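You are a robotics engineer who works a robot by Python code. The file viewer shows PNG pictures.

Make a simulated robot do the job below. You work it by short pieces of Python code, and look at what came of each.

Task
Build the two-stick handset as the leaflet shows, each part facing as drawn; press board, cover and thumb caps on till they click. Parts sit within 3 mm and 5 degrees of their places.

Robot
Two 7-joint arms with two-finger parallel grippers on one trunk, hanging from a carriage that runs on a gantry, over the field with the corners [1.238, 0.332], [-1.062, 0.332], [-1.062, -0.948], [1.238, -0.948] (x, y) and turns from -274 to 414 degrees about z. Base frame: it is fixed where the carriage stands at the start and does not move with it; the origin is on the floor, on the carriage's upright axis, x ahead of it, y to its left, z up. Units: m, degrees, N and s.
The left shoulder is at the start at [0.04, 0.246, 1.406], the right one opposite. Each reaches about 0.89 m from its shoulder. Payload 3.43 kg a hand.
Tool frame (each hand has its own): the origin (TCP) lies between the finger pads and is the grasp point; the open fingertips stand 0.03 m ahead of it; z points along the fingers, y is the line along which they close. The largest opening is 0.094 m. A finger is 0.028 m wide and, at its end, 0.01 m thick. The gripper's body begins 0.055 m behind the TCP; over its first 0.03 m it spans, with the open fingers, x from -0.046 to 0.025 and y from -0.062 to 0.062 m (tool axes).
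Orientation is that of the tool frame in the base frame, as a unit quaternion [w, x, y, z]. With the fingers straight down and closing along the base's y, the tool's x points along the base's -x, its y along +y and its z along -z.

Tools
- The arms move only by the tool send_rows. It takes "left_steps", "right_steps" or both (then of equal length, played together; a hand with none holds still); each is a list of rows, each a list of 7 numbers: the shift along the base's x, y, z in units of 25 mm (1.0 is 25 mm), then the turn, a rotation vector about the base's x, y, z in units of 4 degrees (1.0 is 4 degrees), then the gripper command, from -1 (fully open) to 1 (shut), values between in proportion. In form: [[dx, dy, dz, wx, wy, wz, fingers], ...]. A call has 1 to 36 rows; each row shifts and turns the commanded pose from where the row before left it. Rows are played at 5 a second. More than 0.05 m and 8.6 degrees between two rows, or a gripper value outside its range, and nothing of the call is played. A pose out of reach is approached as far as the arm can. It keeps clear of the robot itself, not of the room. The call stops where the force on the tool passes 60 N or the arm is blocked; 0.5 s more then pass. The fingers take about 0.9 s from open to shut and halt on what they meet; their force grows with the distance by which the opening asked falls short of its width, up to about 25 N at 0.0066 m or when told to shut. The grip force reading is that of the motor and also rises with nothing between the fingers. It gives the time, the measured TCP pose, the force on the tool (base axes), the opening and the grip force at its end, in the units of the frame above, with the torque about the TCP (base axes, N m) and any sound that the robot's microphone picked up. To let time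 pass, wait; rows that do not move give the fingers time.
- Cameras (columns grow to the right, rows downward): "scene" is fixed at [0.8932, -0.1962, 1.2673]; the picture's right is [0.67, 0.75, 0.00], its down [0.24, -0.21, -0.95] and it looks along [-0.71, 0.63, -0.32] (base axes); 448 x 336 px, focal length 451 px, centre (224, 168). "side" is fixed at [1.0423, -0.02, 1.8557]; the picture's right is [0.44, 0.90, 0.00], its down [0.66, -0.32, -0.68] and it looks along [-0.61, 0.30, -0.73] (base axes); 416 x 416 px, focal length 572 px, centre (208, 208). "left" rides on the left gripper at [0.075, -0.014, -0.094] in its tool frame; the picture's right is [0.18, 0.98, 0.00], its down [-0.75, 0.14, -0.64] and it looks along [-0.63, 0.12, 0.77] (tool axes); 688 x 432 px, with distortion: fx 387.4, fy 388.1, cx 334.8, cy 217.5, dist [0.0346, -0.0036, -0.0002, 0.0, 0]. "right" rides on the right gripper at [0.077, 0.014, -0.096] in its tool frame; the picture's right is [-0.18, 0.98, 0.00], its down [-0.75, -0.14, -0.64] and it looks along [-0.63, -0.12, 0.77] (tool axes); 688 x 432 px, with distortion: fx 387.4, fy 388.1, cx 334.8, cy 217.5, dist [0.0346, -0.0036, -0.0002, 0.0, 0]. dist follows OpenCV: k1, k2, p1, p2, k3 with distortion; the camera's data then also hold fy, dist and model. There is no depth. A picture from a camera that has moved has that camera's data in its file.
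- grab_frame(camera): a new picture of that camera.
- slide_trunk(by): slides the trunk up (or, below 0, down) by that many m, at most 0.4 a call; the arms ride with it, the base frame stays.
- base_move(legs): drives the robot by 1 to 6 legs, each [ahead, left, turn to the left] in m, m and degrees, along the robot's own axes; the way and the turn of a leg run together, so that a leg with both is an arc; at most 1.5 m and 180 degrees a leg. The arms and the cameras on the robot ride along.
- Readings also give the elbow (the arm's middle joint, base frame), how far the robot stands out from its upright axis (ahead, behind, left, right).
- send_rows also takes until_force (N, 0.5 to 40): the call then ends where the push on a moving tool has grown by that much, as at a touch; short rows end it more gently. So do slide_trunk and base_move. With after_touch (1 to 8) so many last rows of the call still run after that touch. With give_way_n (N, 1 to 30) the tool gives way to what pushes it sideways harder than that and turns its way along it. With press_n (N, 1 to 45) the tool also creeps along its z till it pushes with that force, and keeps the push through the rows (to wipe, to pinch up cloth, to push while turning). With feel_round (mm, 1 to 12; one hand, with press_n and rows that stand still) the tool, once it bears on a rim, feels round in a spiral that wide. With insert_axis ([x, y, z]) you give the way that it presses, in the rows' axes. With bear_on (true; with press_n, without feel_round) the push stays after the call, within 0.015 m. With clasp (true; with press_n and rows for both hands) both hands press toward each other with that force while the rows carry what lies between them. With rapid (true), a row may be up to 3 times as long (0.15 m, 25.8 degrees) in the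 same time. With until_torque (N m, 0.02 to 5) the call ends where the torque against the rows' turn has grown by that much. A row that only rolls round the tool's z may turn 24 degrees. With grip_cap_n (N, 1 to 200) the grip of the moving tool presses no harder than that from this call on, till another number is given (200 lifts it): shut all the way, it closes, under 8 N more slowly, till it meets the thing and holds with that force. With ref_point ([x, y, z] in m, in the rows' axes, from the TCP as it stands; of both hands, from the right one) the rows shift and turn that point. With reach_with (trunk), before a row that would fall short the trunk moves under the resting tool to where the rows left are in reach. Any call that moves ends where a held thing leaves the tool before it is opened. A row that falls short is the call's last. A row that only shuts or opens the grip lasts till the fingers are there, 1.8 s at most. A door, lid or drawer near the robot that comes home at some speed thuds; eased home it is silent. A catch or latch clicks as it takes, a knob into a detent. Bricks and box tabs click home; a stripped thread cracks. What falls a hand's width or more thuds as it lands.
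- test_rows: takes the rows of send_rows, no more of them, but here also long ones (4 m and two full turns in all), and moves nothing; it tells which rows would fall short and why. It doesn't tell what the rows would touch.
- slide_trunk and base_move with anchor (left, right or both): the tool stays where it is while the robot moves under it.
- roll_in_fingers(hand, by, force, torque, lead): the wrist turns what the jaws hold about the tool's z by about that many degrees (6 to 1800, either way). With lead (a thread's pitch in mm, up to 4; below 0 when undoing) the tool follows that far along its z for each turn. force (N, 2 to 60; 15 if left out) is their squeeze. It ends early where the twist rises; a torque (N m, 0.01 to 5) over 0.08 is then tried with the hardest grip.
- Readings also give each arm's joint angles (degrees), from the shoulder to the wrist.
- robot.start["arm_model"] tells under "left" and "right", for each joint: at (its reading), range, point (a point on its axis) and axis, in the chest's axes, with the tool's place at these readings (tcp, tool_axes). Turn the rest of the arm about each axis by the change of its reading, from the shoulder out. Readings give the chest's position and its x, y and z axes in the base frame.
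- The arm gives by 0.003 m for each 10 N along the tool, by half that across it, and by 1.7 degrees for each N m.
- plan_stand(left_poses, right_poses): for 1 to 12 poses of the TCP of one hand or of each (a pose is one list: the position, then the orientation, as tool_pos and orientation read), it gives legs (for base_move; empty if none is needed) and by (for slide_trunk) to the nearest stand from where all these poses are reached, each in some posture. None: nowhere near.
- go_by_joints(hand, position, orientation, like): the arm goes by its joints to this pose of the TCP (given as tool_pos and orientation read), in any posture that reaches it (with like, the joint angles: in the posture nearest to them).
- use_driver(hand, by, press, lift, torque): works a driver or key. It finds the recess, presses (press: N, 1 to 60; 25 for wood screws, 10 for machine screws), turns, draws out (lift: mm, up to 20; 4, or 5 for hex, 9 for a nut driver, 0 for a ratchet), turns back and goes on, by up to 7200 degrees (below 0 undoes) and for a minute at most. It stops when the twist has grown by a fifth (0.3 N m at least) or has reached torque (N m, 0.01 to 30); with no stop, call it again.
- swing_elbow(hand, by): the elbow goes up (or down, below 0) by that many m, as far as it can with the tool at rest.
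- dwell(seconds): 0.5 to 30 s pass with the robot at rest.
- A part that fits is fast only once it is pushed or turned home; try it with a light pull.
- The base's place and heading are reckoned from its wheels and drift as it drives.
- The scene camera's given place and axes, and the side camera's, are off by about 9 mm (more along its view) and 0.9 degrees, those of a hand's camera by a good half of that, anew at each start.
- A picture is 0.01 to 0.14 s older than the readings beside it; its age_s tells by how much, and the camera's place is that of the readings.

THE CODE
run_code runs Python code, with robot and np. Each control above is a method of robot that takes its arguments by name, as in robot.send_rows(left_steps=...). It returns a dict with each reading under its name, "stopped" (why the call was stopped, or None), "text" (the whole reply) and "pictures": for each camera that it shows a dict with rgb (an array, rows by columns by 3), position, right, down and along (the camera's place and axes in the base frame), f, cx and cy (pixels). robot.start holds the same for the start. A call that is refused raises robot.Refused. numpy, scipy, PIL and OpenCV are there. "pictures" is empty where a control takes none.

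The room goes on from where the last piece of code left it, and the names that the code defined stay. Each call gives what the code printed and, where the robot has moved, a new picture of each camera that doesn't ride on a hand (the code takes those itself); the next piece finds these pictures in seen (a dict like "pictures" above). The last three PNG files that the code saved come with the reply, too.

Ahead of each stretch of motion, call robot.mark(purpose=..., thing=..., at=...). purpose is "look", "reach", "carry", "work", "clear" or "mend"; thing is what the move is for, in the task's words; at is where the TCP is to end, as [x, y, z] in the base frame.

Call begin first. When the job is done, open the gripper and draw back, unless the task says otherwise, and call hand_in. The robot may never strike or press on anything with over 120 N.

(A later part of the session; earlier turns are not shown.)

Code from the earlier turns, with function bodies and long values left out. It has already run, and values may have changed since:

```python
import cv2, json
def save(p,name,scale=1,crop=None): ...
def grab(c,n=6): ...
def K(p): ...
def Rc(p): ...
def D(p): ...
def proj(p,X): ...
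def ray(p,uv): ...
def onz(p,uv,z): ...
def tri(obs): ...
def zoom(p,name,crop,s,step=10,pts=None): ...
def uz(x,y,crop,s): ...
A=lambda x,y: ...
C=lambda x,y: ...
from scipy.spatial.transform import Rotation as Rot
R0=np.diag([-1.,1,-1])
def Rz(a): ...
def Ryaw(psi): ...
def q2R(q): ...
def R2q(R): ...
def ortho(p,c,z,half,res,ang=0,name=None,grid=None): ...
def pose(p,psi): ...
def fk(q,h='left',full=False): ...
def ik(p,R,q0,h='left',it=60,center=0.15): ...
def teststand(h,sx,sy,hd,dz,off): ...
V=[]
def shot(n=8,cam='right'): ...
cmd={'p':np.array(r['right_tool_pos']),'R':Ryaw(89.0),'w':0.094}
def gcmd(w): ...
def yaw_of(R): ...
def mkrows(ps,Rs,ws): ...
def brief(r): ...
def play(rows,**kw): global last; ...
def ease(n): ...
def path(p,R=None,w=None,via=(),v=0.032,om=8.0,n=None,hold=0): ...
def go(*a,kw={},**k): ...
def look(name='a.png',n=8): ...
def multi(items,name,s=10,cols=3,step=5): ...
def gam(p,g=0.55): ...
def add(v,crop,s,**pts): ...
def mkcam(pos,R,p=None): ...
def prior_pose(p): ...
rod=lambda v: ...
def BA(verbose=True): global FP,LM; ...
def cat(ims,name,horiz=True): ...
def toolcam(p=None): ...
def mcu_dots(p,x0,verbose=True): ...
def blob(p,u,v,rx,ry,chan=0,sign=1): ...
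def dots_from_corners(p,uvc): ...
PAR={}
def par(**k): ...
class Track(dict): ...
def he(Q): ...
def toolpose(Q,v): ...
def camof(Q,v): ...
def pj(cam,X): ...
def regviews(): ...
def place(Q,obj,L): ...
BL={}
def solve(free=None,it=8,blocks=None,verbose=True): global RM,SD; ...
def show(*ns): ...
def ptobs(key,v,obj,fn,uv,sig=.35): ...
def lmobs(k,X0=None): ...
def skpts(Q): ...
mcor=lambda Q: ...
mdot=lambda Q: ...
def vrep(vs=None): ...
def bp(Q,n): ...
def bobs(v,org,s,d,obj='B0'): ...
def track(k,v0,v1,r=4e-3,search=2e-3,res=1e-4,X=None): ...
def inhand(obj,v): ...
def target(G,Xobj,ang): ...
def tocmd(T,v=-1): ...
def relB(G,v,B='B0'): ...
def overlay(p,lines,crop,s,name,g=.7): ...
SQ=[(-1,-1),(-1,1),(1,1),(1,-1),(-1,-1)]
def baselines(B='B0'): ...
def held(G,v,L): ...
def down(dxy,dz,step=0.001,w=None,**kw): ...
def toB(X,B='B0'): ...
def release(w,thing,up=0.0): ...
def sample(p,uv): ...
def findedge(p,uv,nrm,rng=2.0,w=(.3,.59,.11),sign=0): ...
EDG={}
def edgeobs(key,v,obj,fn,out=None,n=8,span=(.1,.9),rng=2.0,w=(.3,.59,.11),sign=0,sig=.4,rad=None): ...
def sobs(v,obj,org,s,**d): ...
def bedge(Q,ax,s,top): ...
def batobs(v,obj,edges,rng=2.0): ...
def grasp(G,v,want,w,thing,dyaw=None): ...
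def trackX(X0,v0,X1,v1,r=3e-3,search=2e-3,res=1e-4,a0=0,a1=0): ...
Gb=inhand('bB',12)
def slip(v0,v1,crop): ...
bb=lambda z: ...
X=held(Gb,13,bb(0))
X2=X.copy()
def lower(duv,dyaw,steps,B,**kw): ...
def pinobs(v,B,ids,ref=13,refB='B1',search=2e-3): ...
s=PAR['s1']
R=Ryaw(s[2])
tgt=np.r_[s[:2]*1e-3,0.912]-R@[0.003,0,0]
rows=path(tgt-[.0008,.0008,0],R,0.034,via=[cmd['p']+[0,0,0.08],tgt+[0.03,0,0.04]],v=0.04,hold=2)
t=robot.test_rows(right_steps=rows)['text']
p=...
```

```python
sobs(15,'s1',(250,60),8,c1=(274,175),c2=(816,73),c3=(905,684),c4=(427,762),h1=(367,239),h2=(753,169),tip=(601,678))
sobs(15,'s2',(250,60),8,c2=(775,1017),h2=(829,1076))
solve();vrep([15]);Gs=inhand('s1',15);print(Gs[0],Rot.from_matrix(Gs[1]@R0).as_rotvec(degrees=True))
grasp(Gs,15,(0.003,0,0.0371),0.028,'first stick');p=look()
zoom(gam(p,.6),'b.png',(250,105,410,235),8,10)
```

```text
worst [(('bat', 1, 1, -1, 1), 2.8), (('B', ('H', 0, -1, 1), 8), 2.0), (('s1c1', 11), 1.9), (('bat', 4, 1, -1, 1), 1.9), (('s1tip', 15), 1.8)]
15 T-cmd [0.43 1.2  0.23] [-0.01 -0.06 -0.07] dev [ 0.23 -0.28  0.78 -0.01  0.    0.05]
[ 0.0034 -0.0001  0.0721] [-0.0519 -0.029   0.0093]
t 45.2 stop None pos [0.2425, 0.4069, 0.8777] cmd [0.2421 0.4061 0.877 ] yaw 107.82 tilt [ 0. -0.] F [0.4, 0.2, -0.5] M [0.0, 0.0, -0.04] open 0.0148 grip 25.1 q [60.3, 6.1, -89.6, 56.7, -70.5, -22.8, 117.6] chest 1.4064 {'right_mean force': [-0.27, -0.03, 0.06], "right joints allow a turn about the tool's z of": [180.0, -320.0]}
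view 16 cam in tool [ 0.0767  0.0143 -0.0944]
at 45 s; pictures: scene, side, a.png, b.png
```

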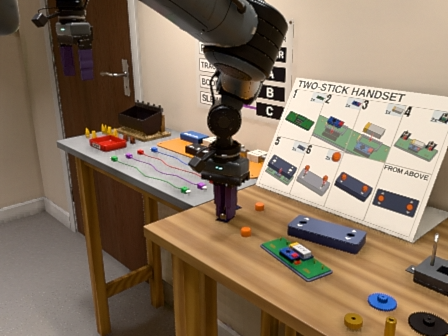

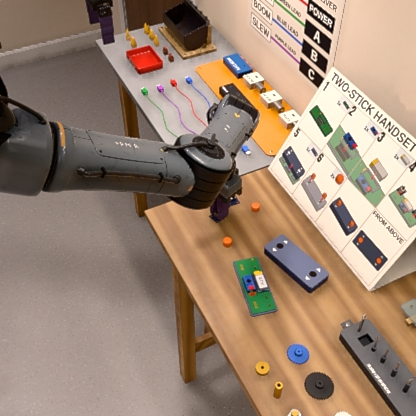

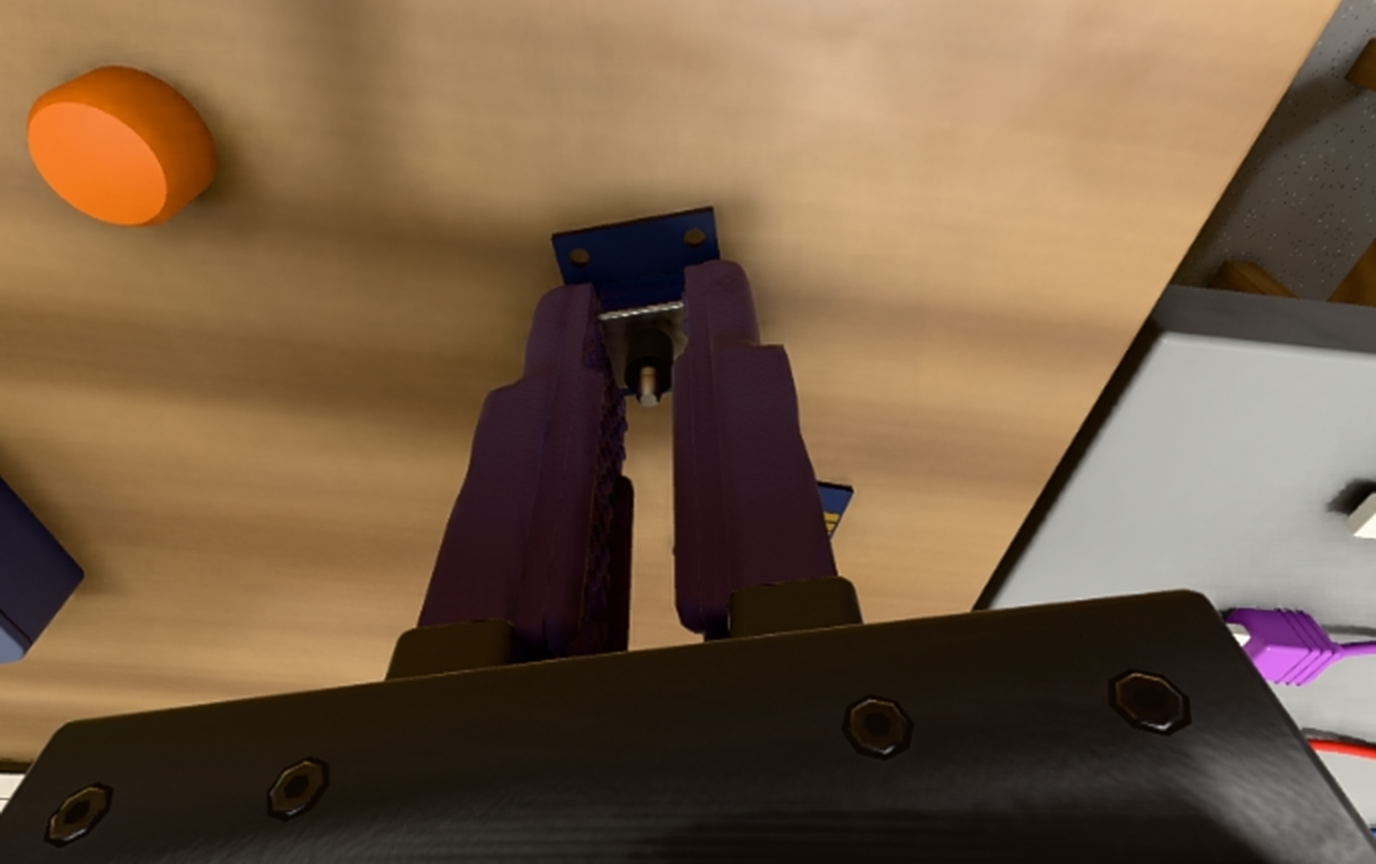

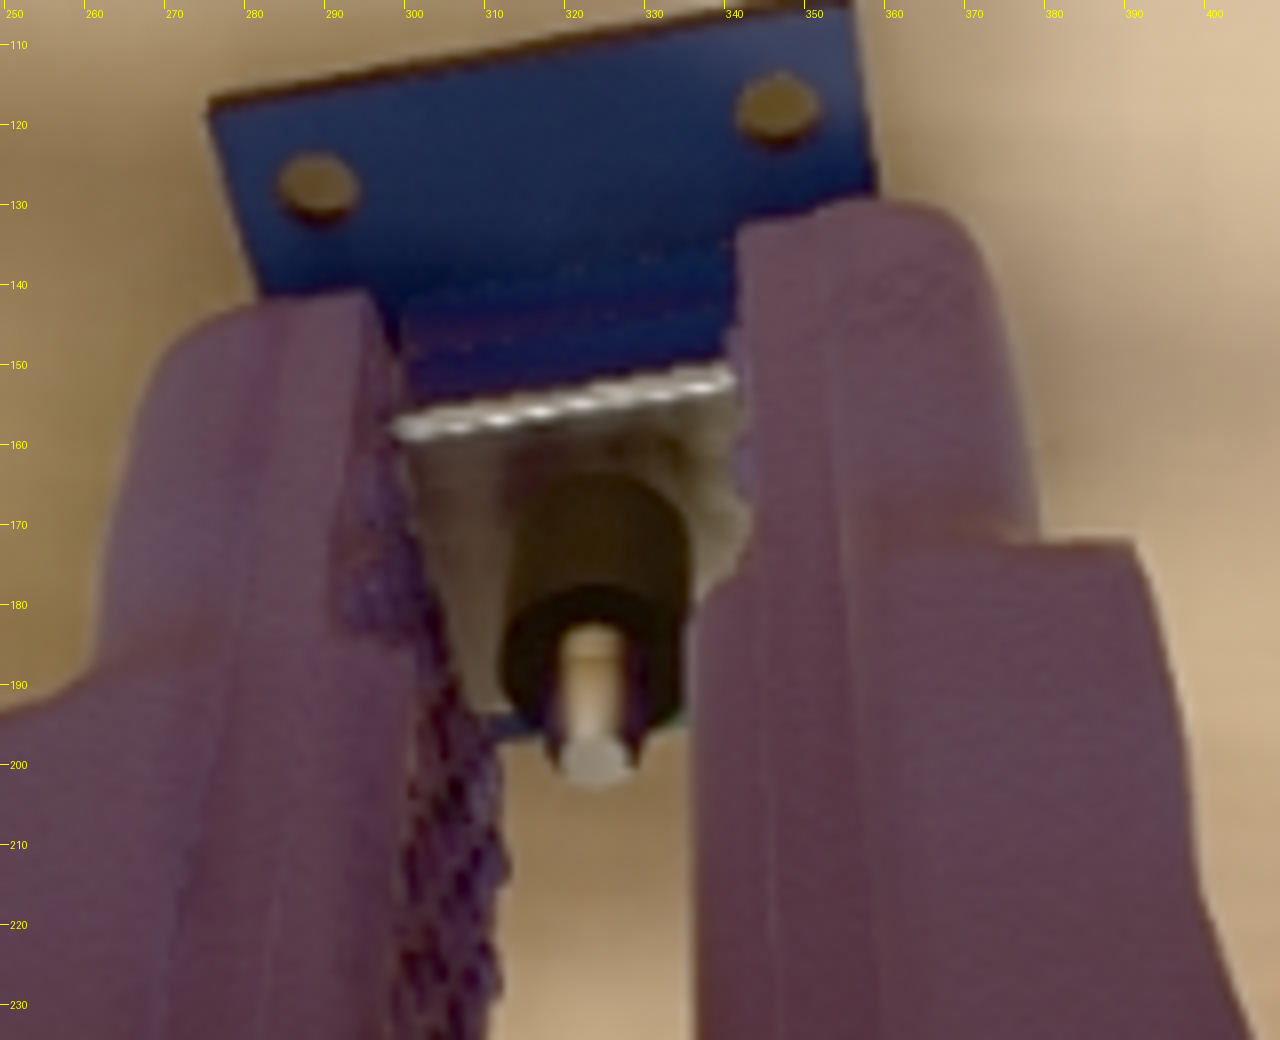

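```python
def circobs(key,v,obj,fn,angs=np.arange(0,360,20),rng=2.0,w=None,sig=.4,sign=0):
    a=np.radians(angs); heldo=len(PAR[obj])==6
    def pts(Q,da=0):
        x,y,z,r=fn(Q); return pj(camof(Q,None if heldo else v),place(Q,obj,np.stack([x+r*np.cos(a+da),y+r*np.sin(a+da),z+0*a],1)))
    uv=pts(PAR);tg=pts(PAR,.01)-uv;tg/=np.linalg.norm(tg,axis=1,keepdims=True);nr=np.stack([-tg[:,1],tg[:,0]],1)
    m,ok,s=findedge(V[v],uv,nr,rng,w,sign); ok&=(uv[:,0]>3)&(uv[:,0]<684)&(uv[:,1]>3)
    if ok.sum(): BL[key]=lambda Q:((pts(Q)-m)*nr).sum(1)[ok]/sig
    else: BL.pop(key,None)
    EDG[key]=(v,m[ok]); return s[ok]
solve(verbose=False)
X,e=tri([(V[0]['c'],uz(147,474,(110,0),7)),(V[15]['c'],(204/2-.5,93/2-.5)),(V[16]['c'],(97/2-.5,164/2-.5)),(V[14]['c'],(161/2-.5,557/2-.5))]);print(X,e)
par(c1=([X[0]*1e3,X[1]*1e3,0],[3,3,.01]),c2=([*PAR['Lcap2'][:2],0],[3,3,.01]),cpk=([X[2]*1e3-840.1,9.5],[3,2]))
ctop=lambda Q:(0,0,Q['cpk'][0],Q['cpk'][1])
def tie(a,b,sx=.08,sy=.6,sa=.5):
    def f(Q):
        d=Q[b]-Q[a];t=np.radians(Q[a][2]);return np.array([(d[0]*np.cos(t)+d[1]*np.sin(t))/sx,(-d[0]*np.sin(t)+d[1]*np.cos(t))/sy,d[2]/sa])
    BL[('tie',a,b)]=f
par(s1b=(PAR['s1'],5));tie('s1','s1b')
sobs(16,'s1b',(250,105),8,c1=(203,115),h1=(318,190),h2=(777,111),tip=(593,762))
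for rg in (3,2,1.5):
    for v in (0,4,5,6,13,14,15,16): circobs(('c1',v),v,'c1',ctop,rng=rg)
    solve(['c1','cpk','v16','s1b'] if rg>1.6 else None,verbose=rg<1.6)
show('c1','cpk','he','B1');vrep([13,14,15,16])
Gs=inhand('s1b',16);print(Gs[0],Rot.from_matrix(Gs[1]@R0).as_rotvec(degrees=True))
B=PAR['B1']
T=target((Gs[0],R0),place(PAR,'B1',(-PAR['pk'][0],0,PAR['pk'][3]+16))[0],B[2]-90);pc=T[0]-[.0007,.0002,0]
robot.mark(purpose='carry',thing='first stick',at=T[0].tolist())
rows=path(pc,T[1],via=[cmd['p']+[0,0,0.065],pc+[-0.03,0,0.03]],v=0.04,hold=2)
t=robot.test_rows(right_steps=rows)['text'];print(len(rows),t,np.sum(rows,0)[5]*4)
if t.startswith('every'):
    play(rows);p=look();solve(verbose=False);overlay(V[-1]['c'],baselines('B1')[4:],(240,60,600,260),4,'b.png')
```

```text
[0.3285 0.3838 0.8533] [[-0.5, -0.5], [-0.1, 0.3], [1.7, 2.0], [0.4, -0.0]]
worst [(('bat', 1, 1, -1, 1), 2.8), (('B', ('H', 0, -1, 1), 8), 2.1), (('s1c1', 11), 1.9), (('bat', 4, 1, -1, 1), 1.9), (('B', ('D', 2), 13), 1.8)]
c1 [328.31 383.85   0.  ] +- [0.2  0.18 0.01]
cpk [13.31  9.03] +- [0.2  0.02]
he [-0.53  2.16  2.37 -0.46  0.57 -0.2 ] +- [0.21 0.14 0.41 0.04 0.06 0.06]
B1 [456.29 381.43 -12.37] +- [0.32 0.31 0.09]
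13 T-cmd [ 0.59  0.13 -0.49] [-0.2   0.08  0.18] dev [ 0.13  0.57 -0.35 -0.01 -0.04 -0.02]
14 T-cmd [ 0.77  0.66 -0.09] [-0.2   0.11 -0.05] dev [ 0.24 -0.14  0.08  0.    0.03  0.02]
15 T-cmd [0.43 1.17 0.38] [-0.02 -0.07 -0.05] dev [ 0.23 -0.32  0.93 -0.02 -0.01  0.07]
16 T-cmd [ 0.4   1.28 -0.23] [ 0.02 -0.13  0.01] dev [-0.13  0.34 -0.26  0.   -0.01  0.02]
[0.0031 0.0001 0.0366] [-0.1279 -0.0249 -0.025 ]
29 every row is in reach 149.7717427683954
t 51.1 stop None pos [0.4077, 0.3902, 0.9064] cmd [0.4061 0.3889 0.9063] yaw -102.25 tilt [ 0.16 -0.02] F [0.5, 0.2, 0.5] M [0.01, 0.02, 0.02] open 0.0147 grip 25.3 q [80.1, 28.8, -119.6, 84.7, -55.2, -5.6, -22.3] chest 1.4063 {'right_mean force': [-0.91, 0.0, -0.28], "right joints allow a turn about the tool's z of": [210.0, -160.0]}
view 17 cam in tool [ 0.0768  0.0131 -0.0959]
at 51 s; pictures: scene, side, a.png, b.png
```

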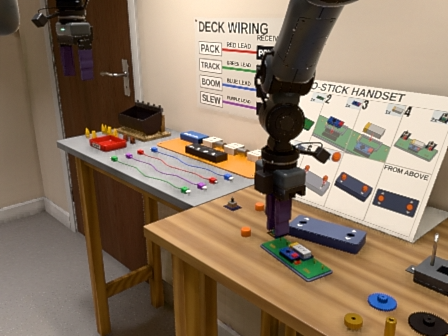

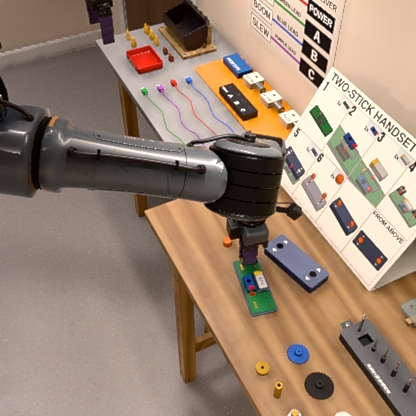

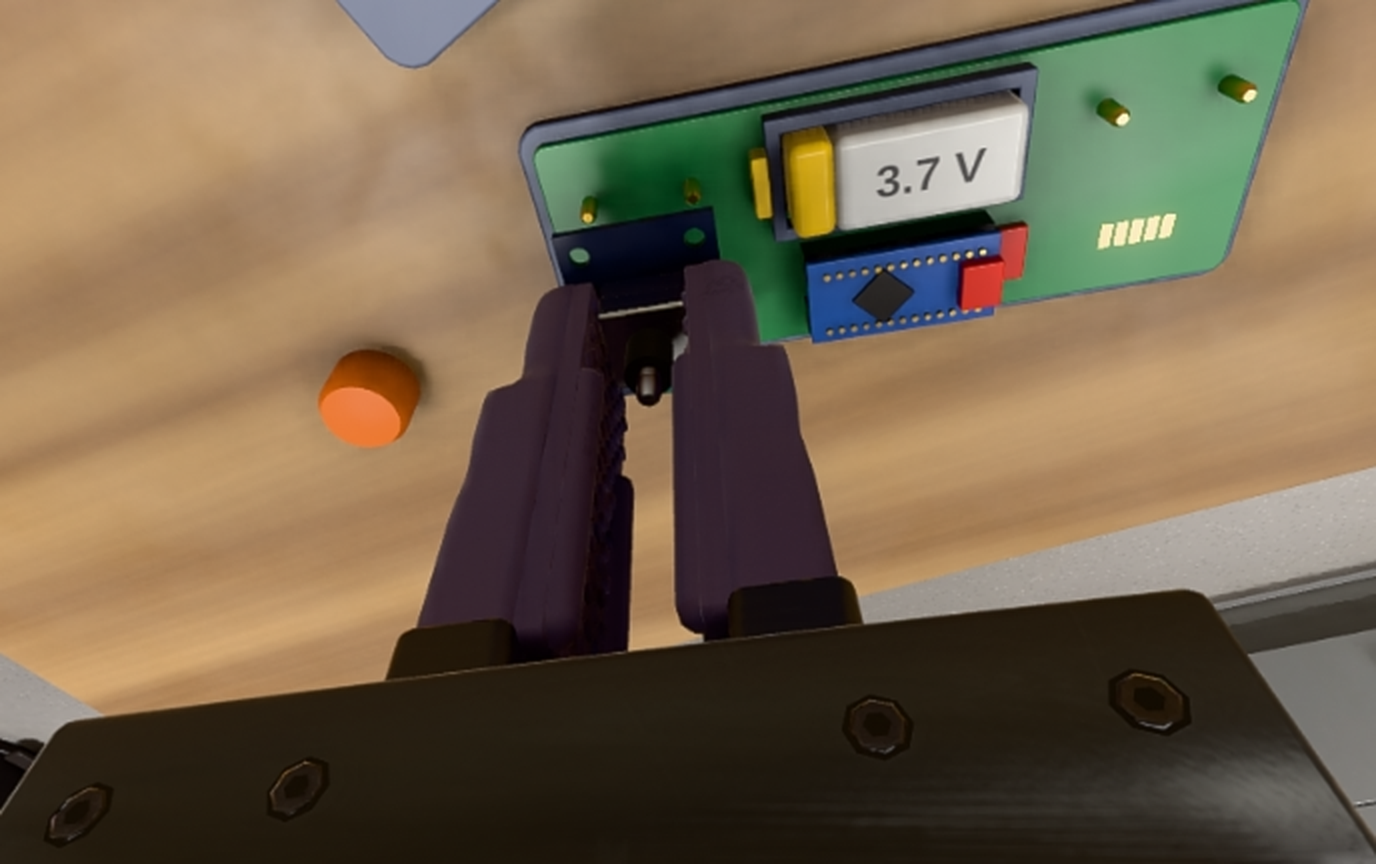

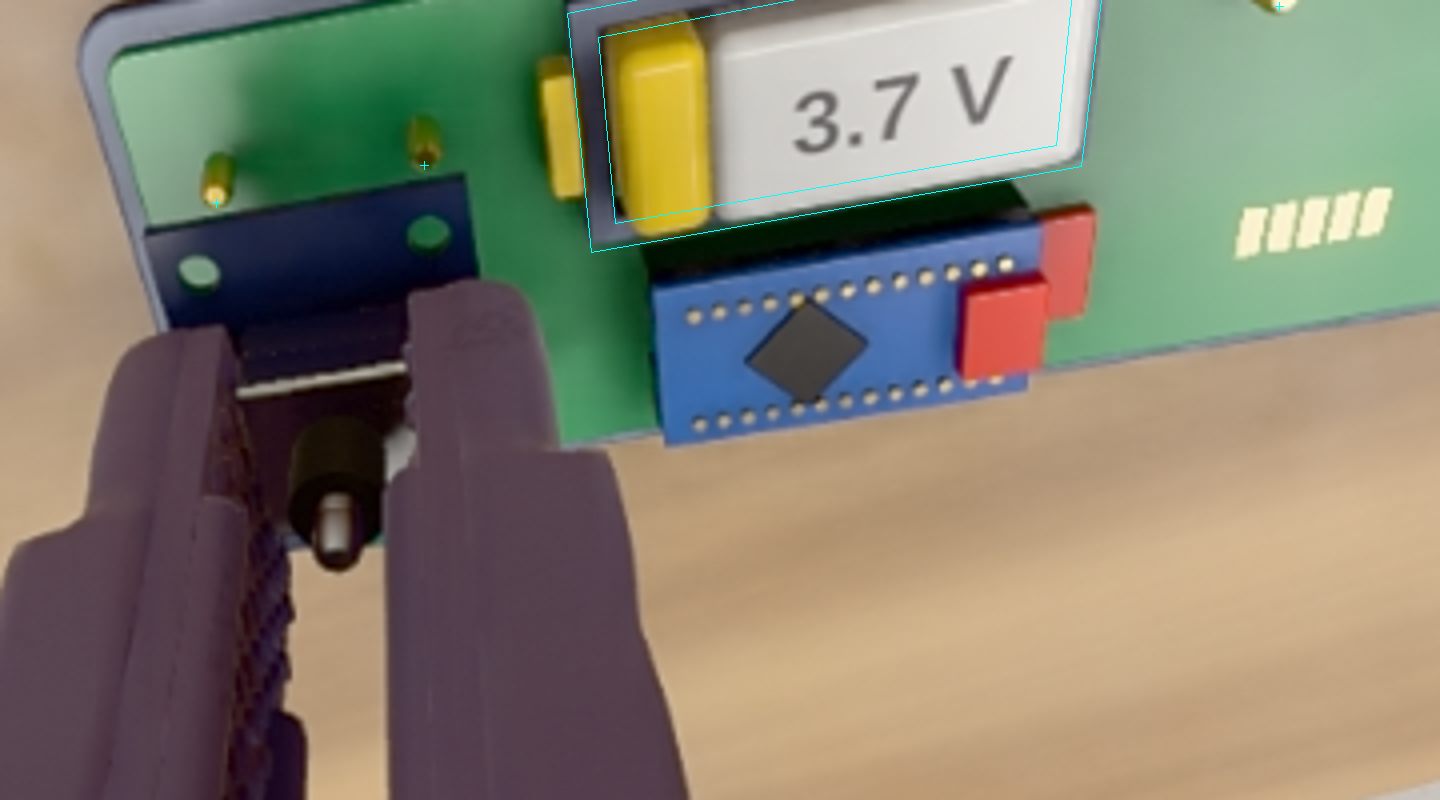

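```python
par(B2=(PAR['B1'],5),mo=([0.1,-12.4,17.7],[.3,.3,1]))
BL[('tie','B1','B2')]=lambda Q:(Q['B2']-Q['B1'])/[.15,.15,.1]
print(pinobs(17,'B2',(1,3,4)));bobs(17,(240,60),4,{('P',2):(424,154),('D',2):(1314,222)},'B2')
solve(['v17','B2'],verbose=False)
bdots=lambda Q:np.array([((i-6)*2.54+Q['mo'][0],s*6.5+Q['mo'][1],Q['mo'][2]) for s in (-1,1) for i in range(13)])
def dotobs(v,B,ids):
    ids=np.array(ids);u=proj(V[v]['c'],place(PAR,B,bdots(PAR)[ids]));m=np.array([blob(V[v],*x,3,3,0) for x in u]);d=m-u
    ok=np.linalg.norm(d-np.median(d,0),axis=1)<.6;ptobs(('bd',v),v,B,lambda Q:bdots(Q)[ids[ok]],m[ok],.5);return np.median(d,0),ok.sum()
print(dotobs(17,'B2',list(range(10))+list(range(13,26))),dotobs(14,'B1',list(range(10))+list(range(13,26))),dotobs(13,'B1',range(9)))
circobs(('c1',17),17,'c1',ctop);solve();show('B1','B2','mo','pk');vrep([17])
print('slip',slip(16,17,(282,121,298,136)),slip(16,17,(338,111,354,126)))
Gs=inhand('s1b',16);print(Gs[0],relB(Gs,17,'B2'))
sp=skpts(PAR);X=held(Gs,17,[sp['h1'],sp['h2']]);print(toB(X,'B2'),bp(PAR,('P',1)),bp(PAR,('P',2)))
def ring(X,r,z=None):
    a=np.radians(np.arange(0,361,15));return np.stack([X[0]+r*np.cos(a),X[1]+r*np.sin(a),(X[2] if z is None else z)+0*a],1)
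zp=(PAR['zt'][0]+PAR['pk'][3])*1e-3
overlay(V[17]['c'],baselines('B2')[4:]+[(ring(x,.0019),'yellow') for x in X]+[(ring(x,.0019,zp),'red') for x in X],(265,78,375,148),12,'b.png')
```

```text
[array([-0.3, -1.6]), array([ 1.7, -1.8]), array([ 2.1, -1.7])]
(array([0.0163, 0.4364]), np.int64(23)) (array([-0.1652,  0.564 ]), np.int64(13)) (array([0.3725, 2.9445]), np.int64(3))
worst [(('bd', 13), 3.2), (('bat', 1, 1, -1, 1), 2.8), (('B', ('P', 2), 17), 2.5), (('B', ('H', 0, -1, 1), 8), 2.1), (('s1c1', 11), 1.9)]
B1 [456.36 381.47 -12.37] +- [0.28 0.28 0.08]
B2 [456.34 381.58 -12.44] +- [0.28 0.29 0.09]
mo [  0.06 -12.48  17.99] +- [0.05 0.14 0.29]
pk [ 49.98  10.48  13.49  13.57 -13.38] +- [0.09 0.03 0.07 0.27 0.14]
17 T-cmd [ 0.58  0.8  -0.03] [-0.07 -0.11  0.03] dev [-0.26 -0.49 -0.28 -0.01  0.02 -0.01]
slip [0.0273 0.294 ] [-0.2055  0.33  ]
[0.0031 0.0001 0.0366] (array([-50.1052,   0.2783,  29.4836]), array([  0.1408,  -0.2499, -89.8788]))
[[-60.6229  13.7575  31.0051]
 [-39.6584  13.8018  31.0961]] (np.float64(-60.46607876889958), np.float64(13.493891694779542), np.float64(13.568902772555708)) (np.float64(-39.49701602928364), np.float64(13.493891694779542), np.float64(13.568902772555708))
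at 51 s; pictures: b.png
```

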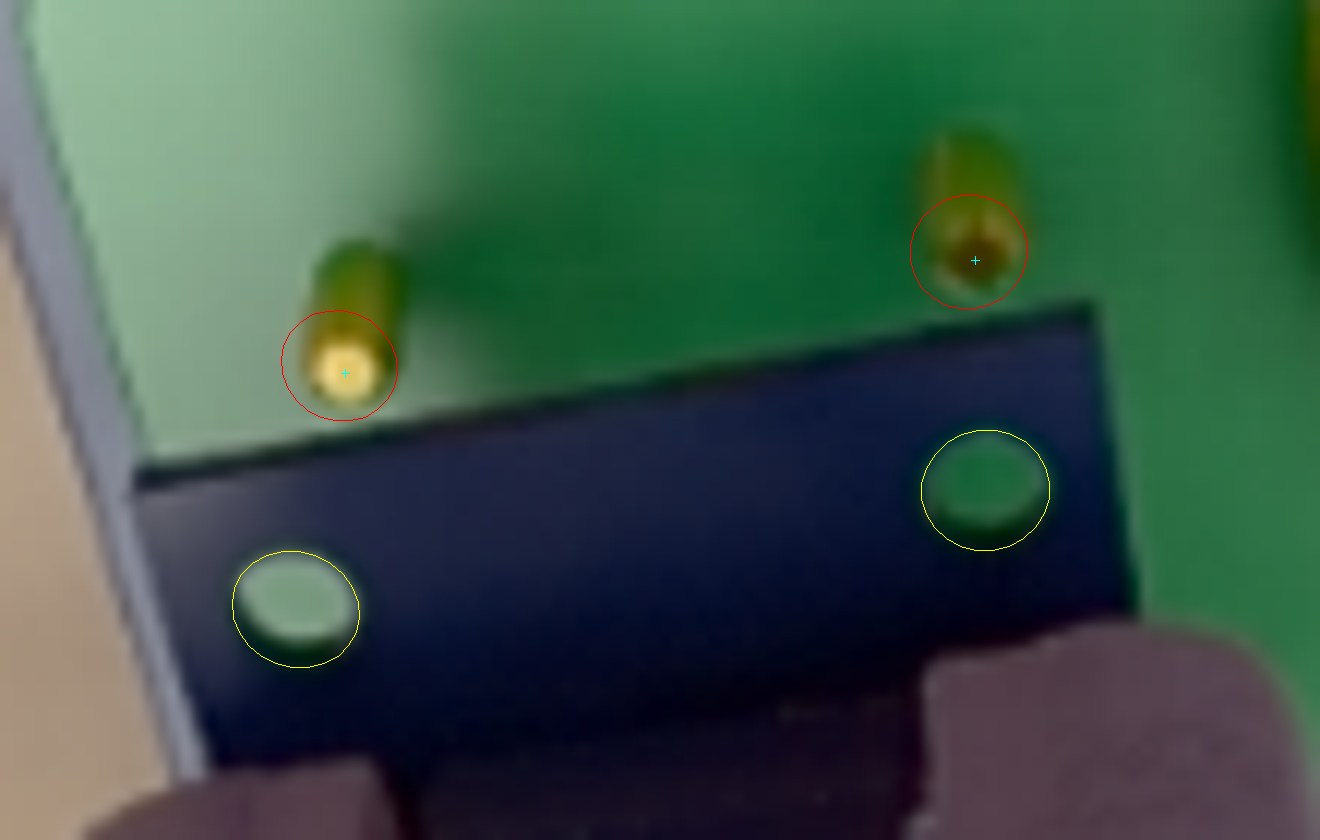

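```python
BL.pop(('bd',13));BL.pop(('bat',1,1,-1,1));bobs(17,(265,78),12,{('P',2):(975,256)},'B2')
robot.mark(purpose='carry',thing='first stick',at=[0.4068,0.3894,0.8837])
r=lower((.15,-.25),-.05,[2,4,4,3,1.5,1.5,1.5,1.5,1.5,1.5,1,1,1],'B2',until_force=3);p=look()
zoom(gam(p,.6),'b.png',(235,70,425,215),7,10)
```

```text
t 54.2 stop stopped in row 13 (right hand): the force on the tool changed by as much as was asked; the commanded pose now lies on the row's line, as far along as the tool got pos [0.4078, 0.3898, 0.8843] cmd [0.4062 0.3886 0.8813] yaw -102.34 tilt [ 0.07 -0.09] F [0.4, 0.2, -0.1] M [0.01, 0.01, -0.03] open 0.0147 grip 24.7 q [77.5, 27.4, -120.1, 81.3, -53.1, -5.9, -23.8] chest 1.4063 {"right joints allow a turn about the tool's z of": [220.0, -160.0], 'stopped in row 13 (right hand)': "the force on the tool changed by as much as was asked; the commanded pose now lies on the row's line, as far along as the tool got"}
view 18 cam in tool [ 0.0772  0.0124 -0.0938]
at 54 s; pictures: scene, side, a.png, b.png
```

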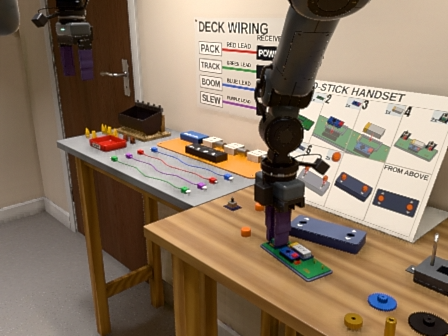

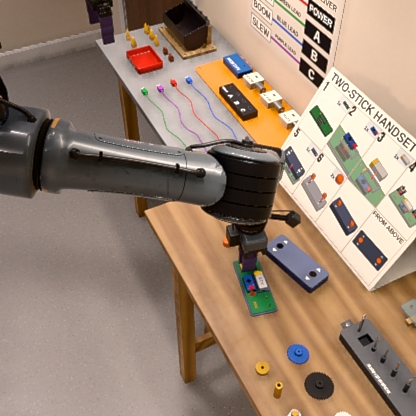

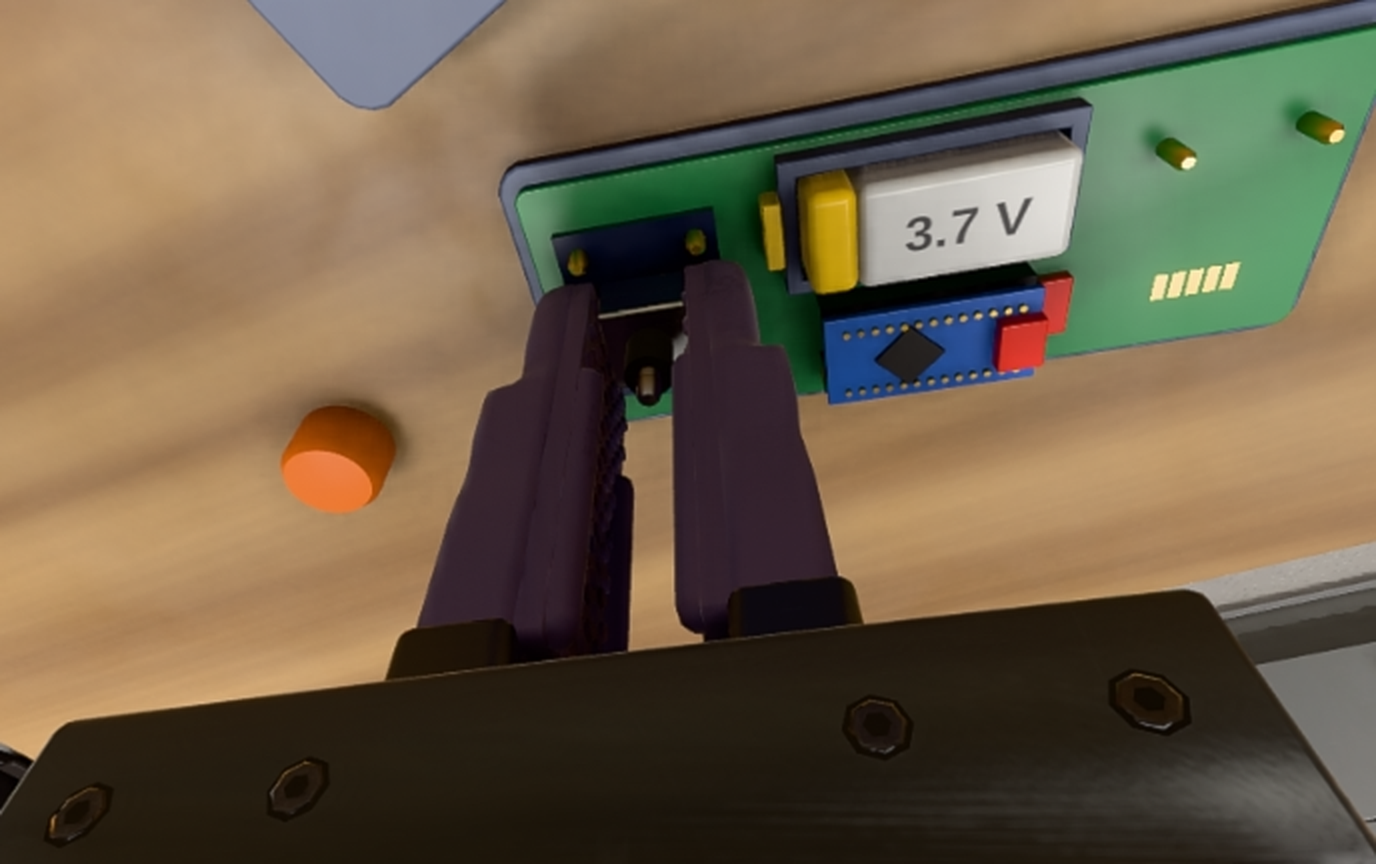

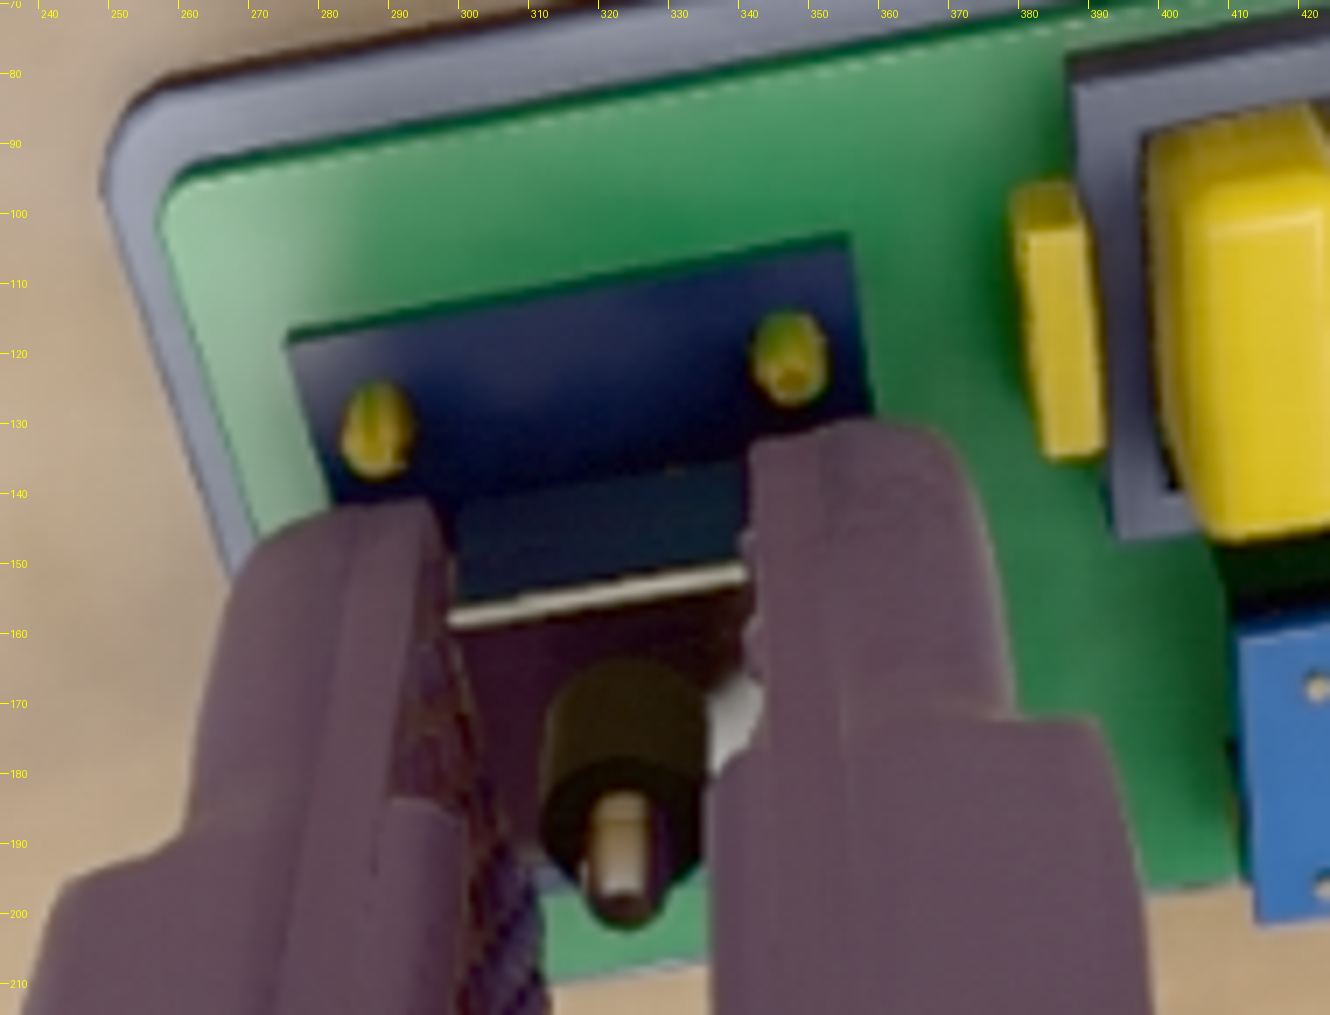

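```python
solve(verbose=False)
par(B3=(PAR['B2'],5));BL[('tie','B2','B3')]=lambda Q:(Q['B3']-Q['B2'])/[.3,.3,.2]
print(pinobs(18,'B3',(3,4)));bobs(18,(235,70),7,{('P',2):(791,383),('O',-1,1):(1070,84),('o',-1,1):(1065,51),('O',-1,-1):(1117,543),('I',-1,1):(1141,133)},'B3')
solve(['v18','B3'],verbose=False);print(dotobs(18,'B3',list(range(10))+list(range(13,26))));circobs(('c1',18),18,'c1',ctop);solve();print(relB(inhand('s1b',16),18,'B3'));show('B3')
release(0.024,'first stick')
s=PAR['s2'];R=Ryaw(s[2]);tgt=np.r_[s[:2]*1e-3,0.912]-R@[0.003,0,0]
robot.mark(purpose='reach',thing='second stick',at=tgt.tolist())
rows=path(tgt-[.0005,.001,0],R,0.034,via=[cmd['p']+[0,0,0.05],cmd['p']+[0,0,0.08],tgt+[0.03,0,0.04]],v=0.032,hold=2)
t=robot.test_rows(right_steps=rows)['text'];print(len(rows),t,np.sum(rows,0)[5]*4);print(np.cumsum(np.array(rows)[:4,:3],0)*25)
if t.startswith('every'):
    play(rows);p=look();solve(verbose=False);zoom(gam(p,.7),'b.png',(250,60,410,200),8,10)
```

```text
[array([ 0.3, -2.9]), array([ 0.5, -3. ])]
(array([0.0066, 0.2387]), np.int64(23))
worst [(('B', ('H', 0, -1, 1), 8), 2.1), (('B', ('O', -1, 1), 18), 2.0), (('bat', 4, 1, -1, 1), 1.9), (('s1c1', 11), 1.8), (('s1tip', 15), 1.6)]
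(array([-50.007 ,  -0.3823,   6.6904]), array([  0.1241,  -0.2244, -89.7663]))
B3 [456.4  381.81 -12.6 ] +- [0.28 0.3  0.1 ]
t 55.0 stop None pos [0.4078, 0.3899, 0.8843] cmd [0.4062 0.3886 0.8843] yaw -102.34 tilt [ 0.07 -0.09] F [0.4, 0.6, 0.5] M [0.04, 0.0, 0.0] open 0.0239 grip 0.1 q [77.5, 27.4, -120.1, 81.3, -53.1, -5.9, -23.8] chest 1.4063 {'right_mean force': [0.39, 0.06, 0.18], "right joints allow a turn about the tool's z of": [220.0, -160.0]}
18 every row is in reach -81.73129377119598
[[-0.0021  0.0009  2.8839]
 [-0.1207  0.0496 11.0326]
 [-1.31    0.5362 23.6185]
 [-6.9059  2.8079 38.7665]]
t 58.7 stop None pos [0.2087, 0.4569, 0.9123] cmd [0.2078 0.4568 0.912 ] yaw 176.10 tilt [-0.12 -0.11] F [-0.2, 0.4, 0.7] M [0.0, 0.0, -0.02] open 0.0339 grip 0.0 q [69.1, -6.0, -99.5, 38.9, -69.3, -7.4, 48.1] chest 1.4063 {'right_mean force': [-0.14, -0.21, 0.36], "right joints allow a turn about the tool's z of": [240.0, -250.0]}
view 19 cam in tool [ 0.0771  0.0132 -0.095 ]
at 59 s; pictures: scene, side, a.png, b.png
```

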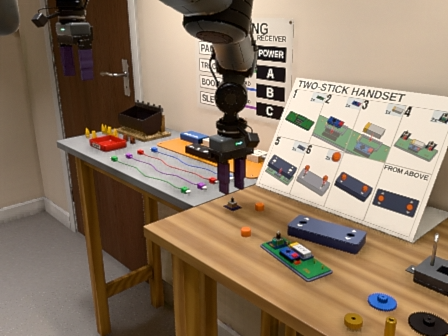

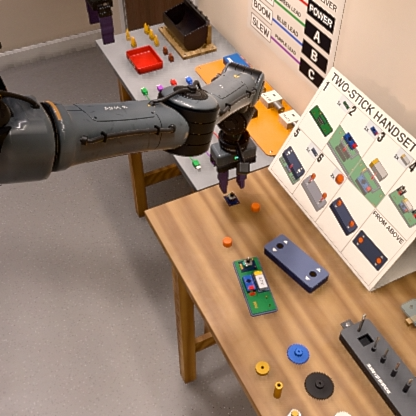

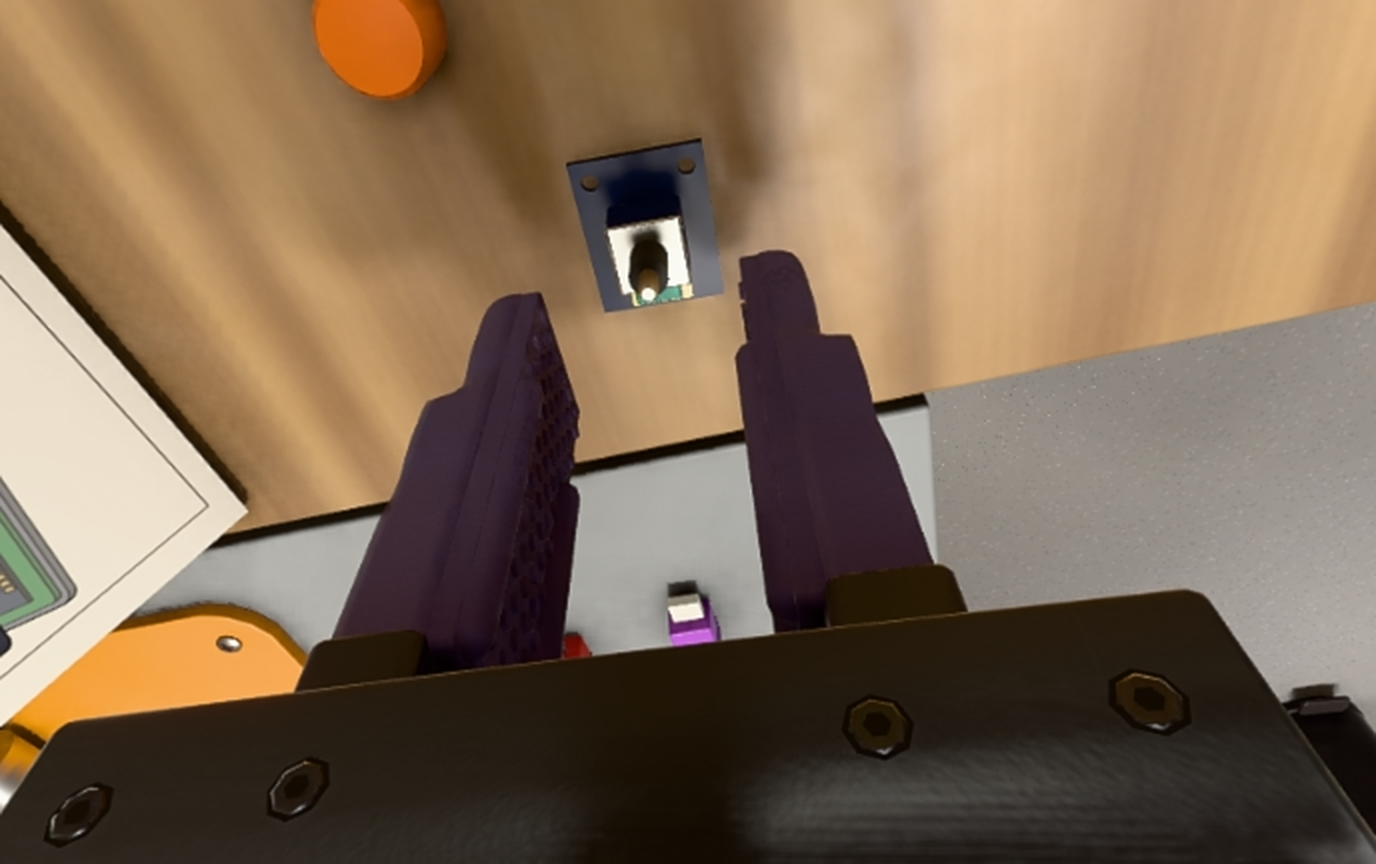

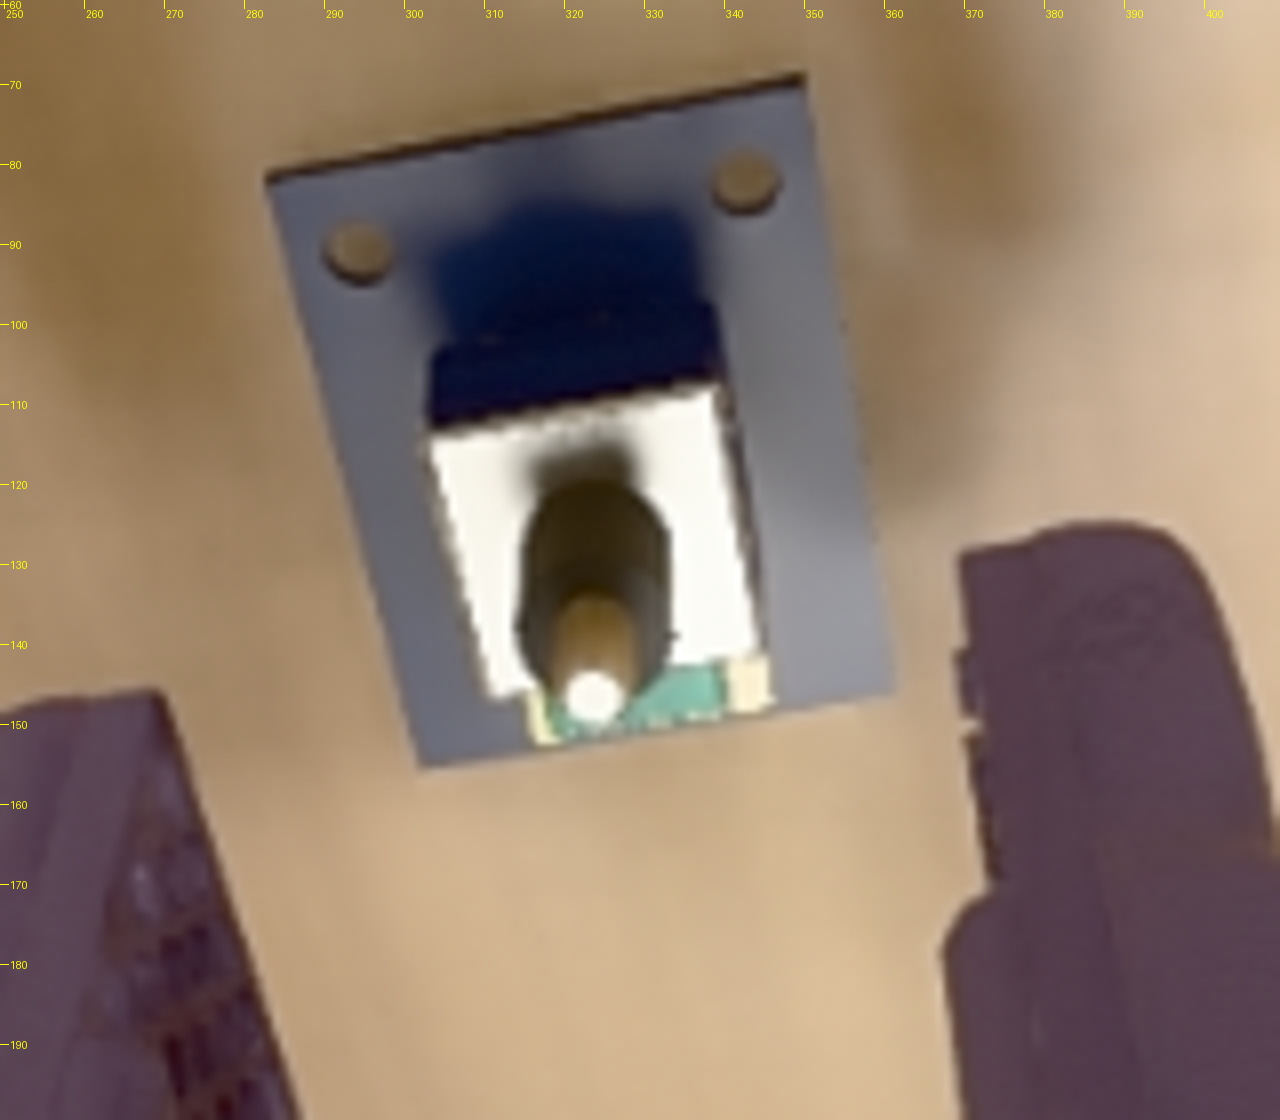

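```python
sobs(19,'s2',(250,60),8,c1=(263,187),c2=(807,87),c3=(897,693),c4=(419,770),h1=(359,253),h2=(745,183),tip=(594,696))
solve(['v19'],verbose=False)
for rg in (3,2):
    for v in (0,1,19): circobs(('c2',v),v,'c2',ctop,rng=rg)
    solve(['c2'],verbose=False)
solve();vrep([19]);show('c2');Gs=inhand('s2',19);print(Gs[0],Rot.from_matrix(Gs[1]@R0).as_rotvec(degrees=True))
t=robot.test_rows(right_steps=[[0,0,-.75,0,0,0,.4]]*2)['text'];print(t)
if t.startswith('every'):
    grasp(Gs,19,(0.003,0,0.0371),0.028,'second stick');p=look()
    zoom(gam(p,.6),'b.png',(250,95,410,225),8,10)
```

```text
worst [(('B', ('H', 0, -1, 1), 8), 2.1), (('B', ('O', -1, 1), 18), 2.0), (('bat', 4, 1, -1, 1), 1.9), (('s1c1', 11), 1.8), (('B', ('O', -1, -1), 8), 1.6)]
19 T-cmd [0.82 0.45 0.17] [-0.12  0.12  0.25] dev [-0.14 -0.23  0.26 -0.02  0.    0.02]
c2 [263.47 494.57   0.  ] +- [0.21 0.24 0.01]
[ 0.0028 -0.0007  0.0721] [0.1262 0.1088 0.2682]
every row is in reach
t 60.5 stop None pos [0.2094, 0.4591, 0.8763] cmd [0.2075 0.4574 0.8769] yaw 176.22 tilt [0.35 0.22] F [0.0, 0.0, -0.1] M [0.01, -0.01, 0.0] open 0.0151 grip 24.5 q [65.5, -11.5, -102.8, 26.7, -65.2, -4.5, 42.7] chest 1.4063 {'right_mean force': [0.13, -0.17, 0.56], "right joints allow a turn about the tool's z of": [230.0, -250.0]}
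view 20 cam in tool [ 0.0761  0.0155 -0.0967]
at 61 s; pictures: scene, side, a.png, b.png
```

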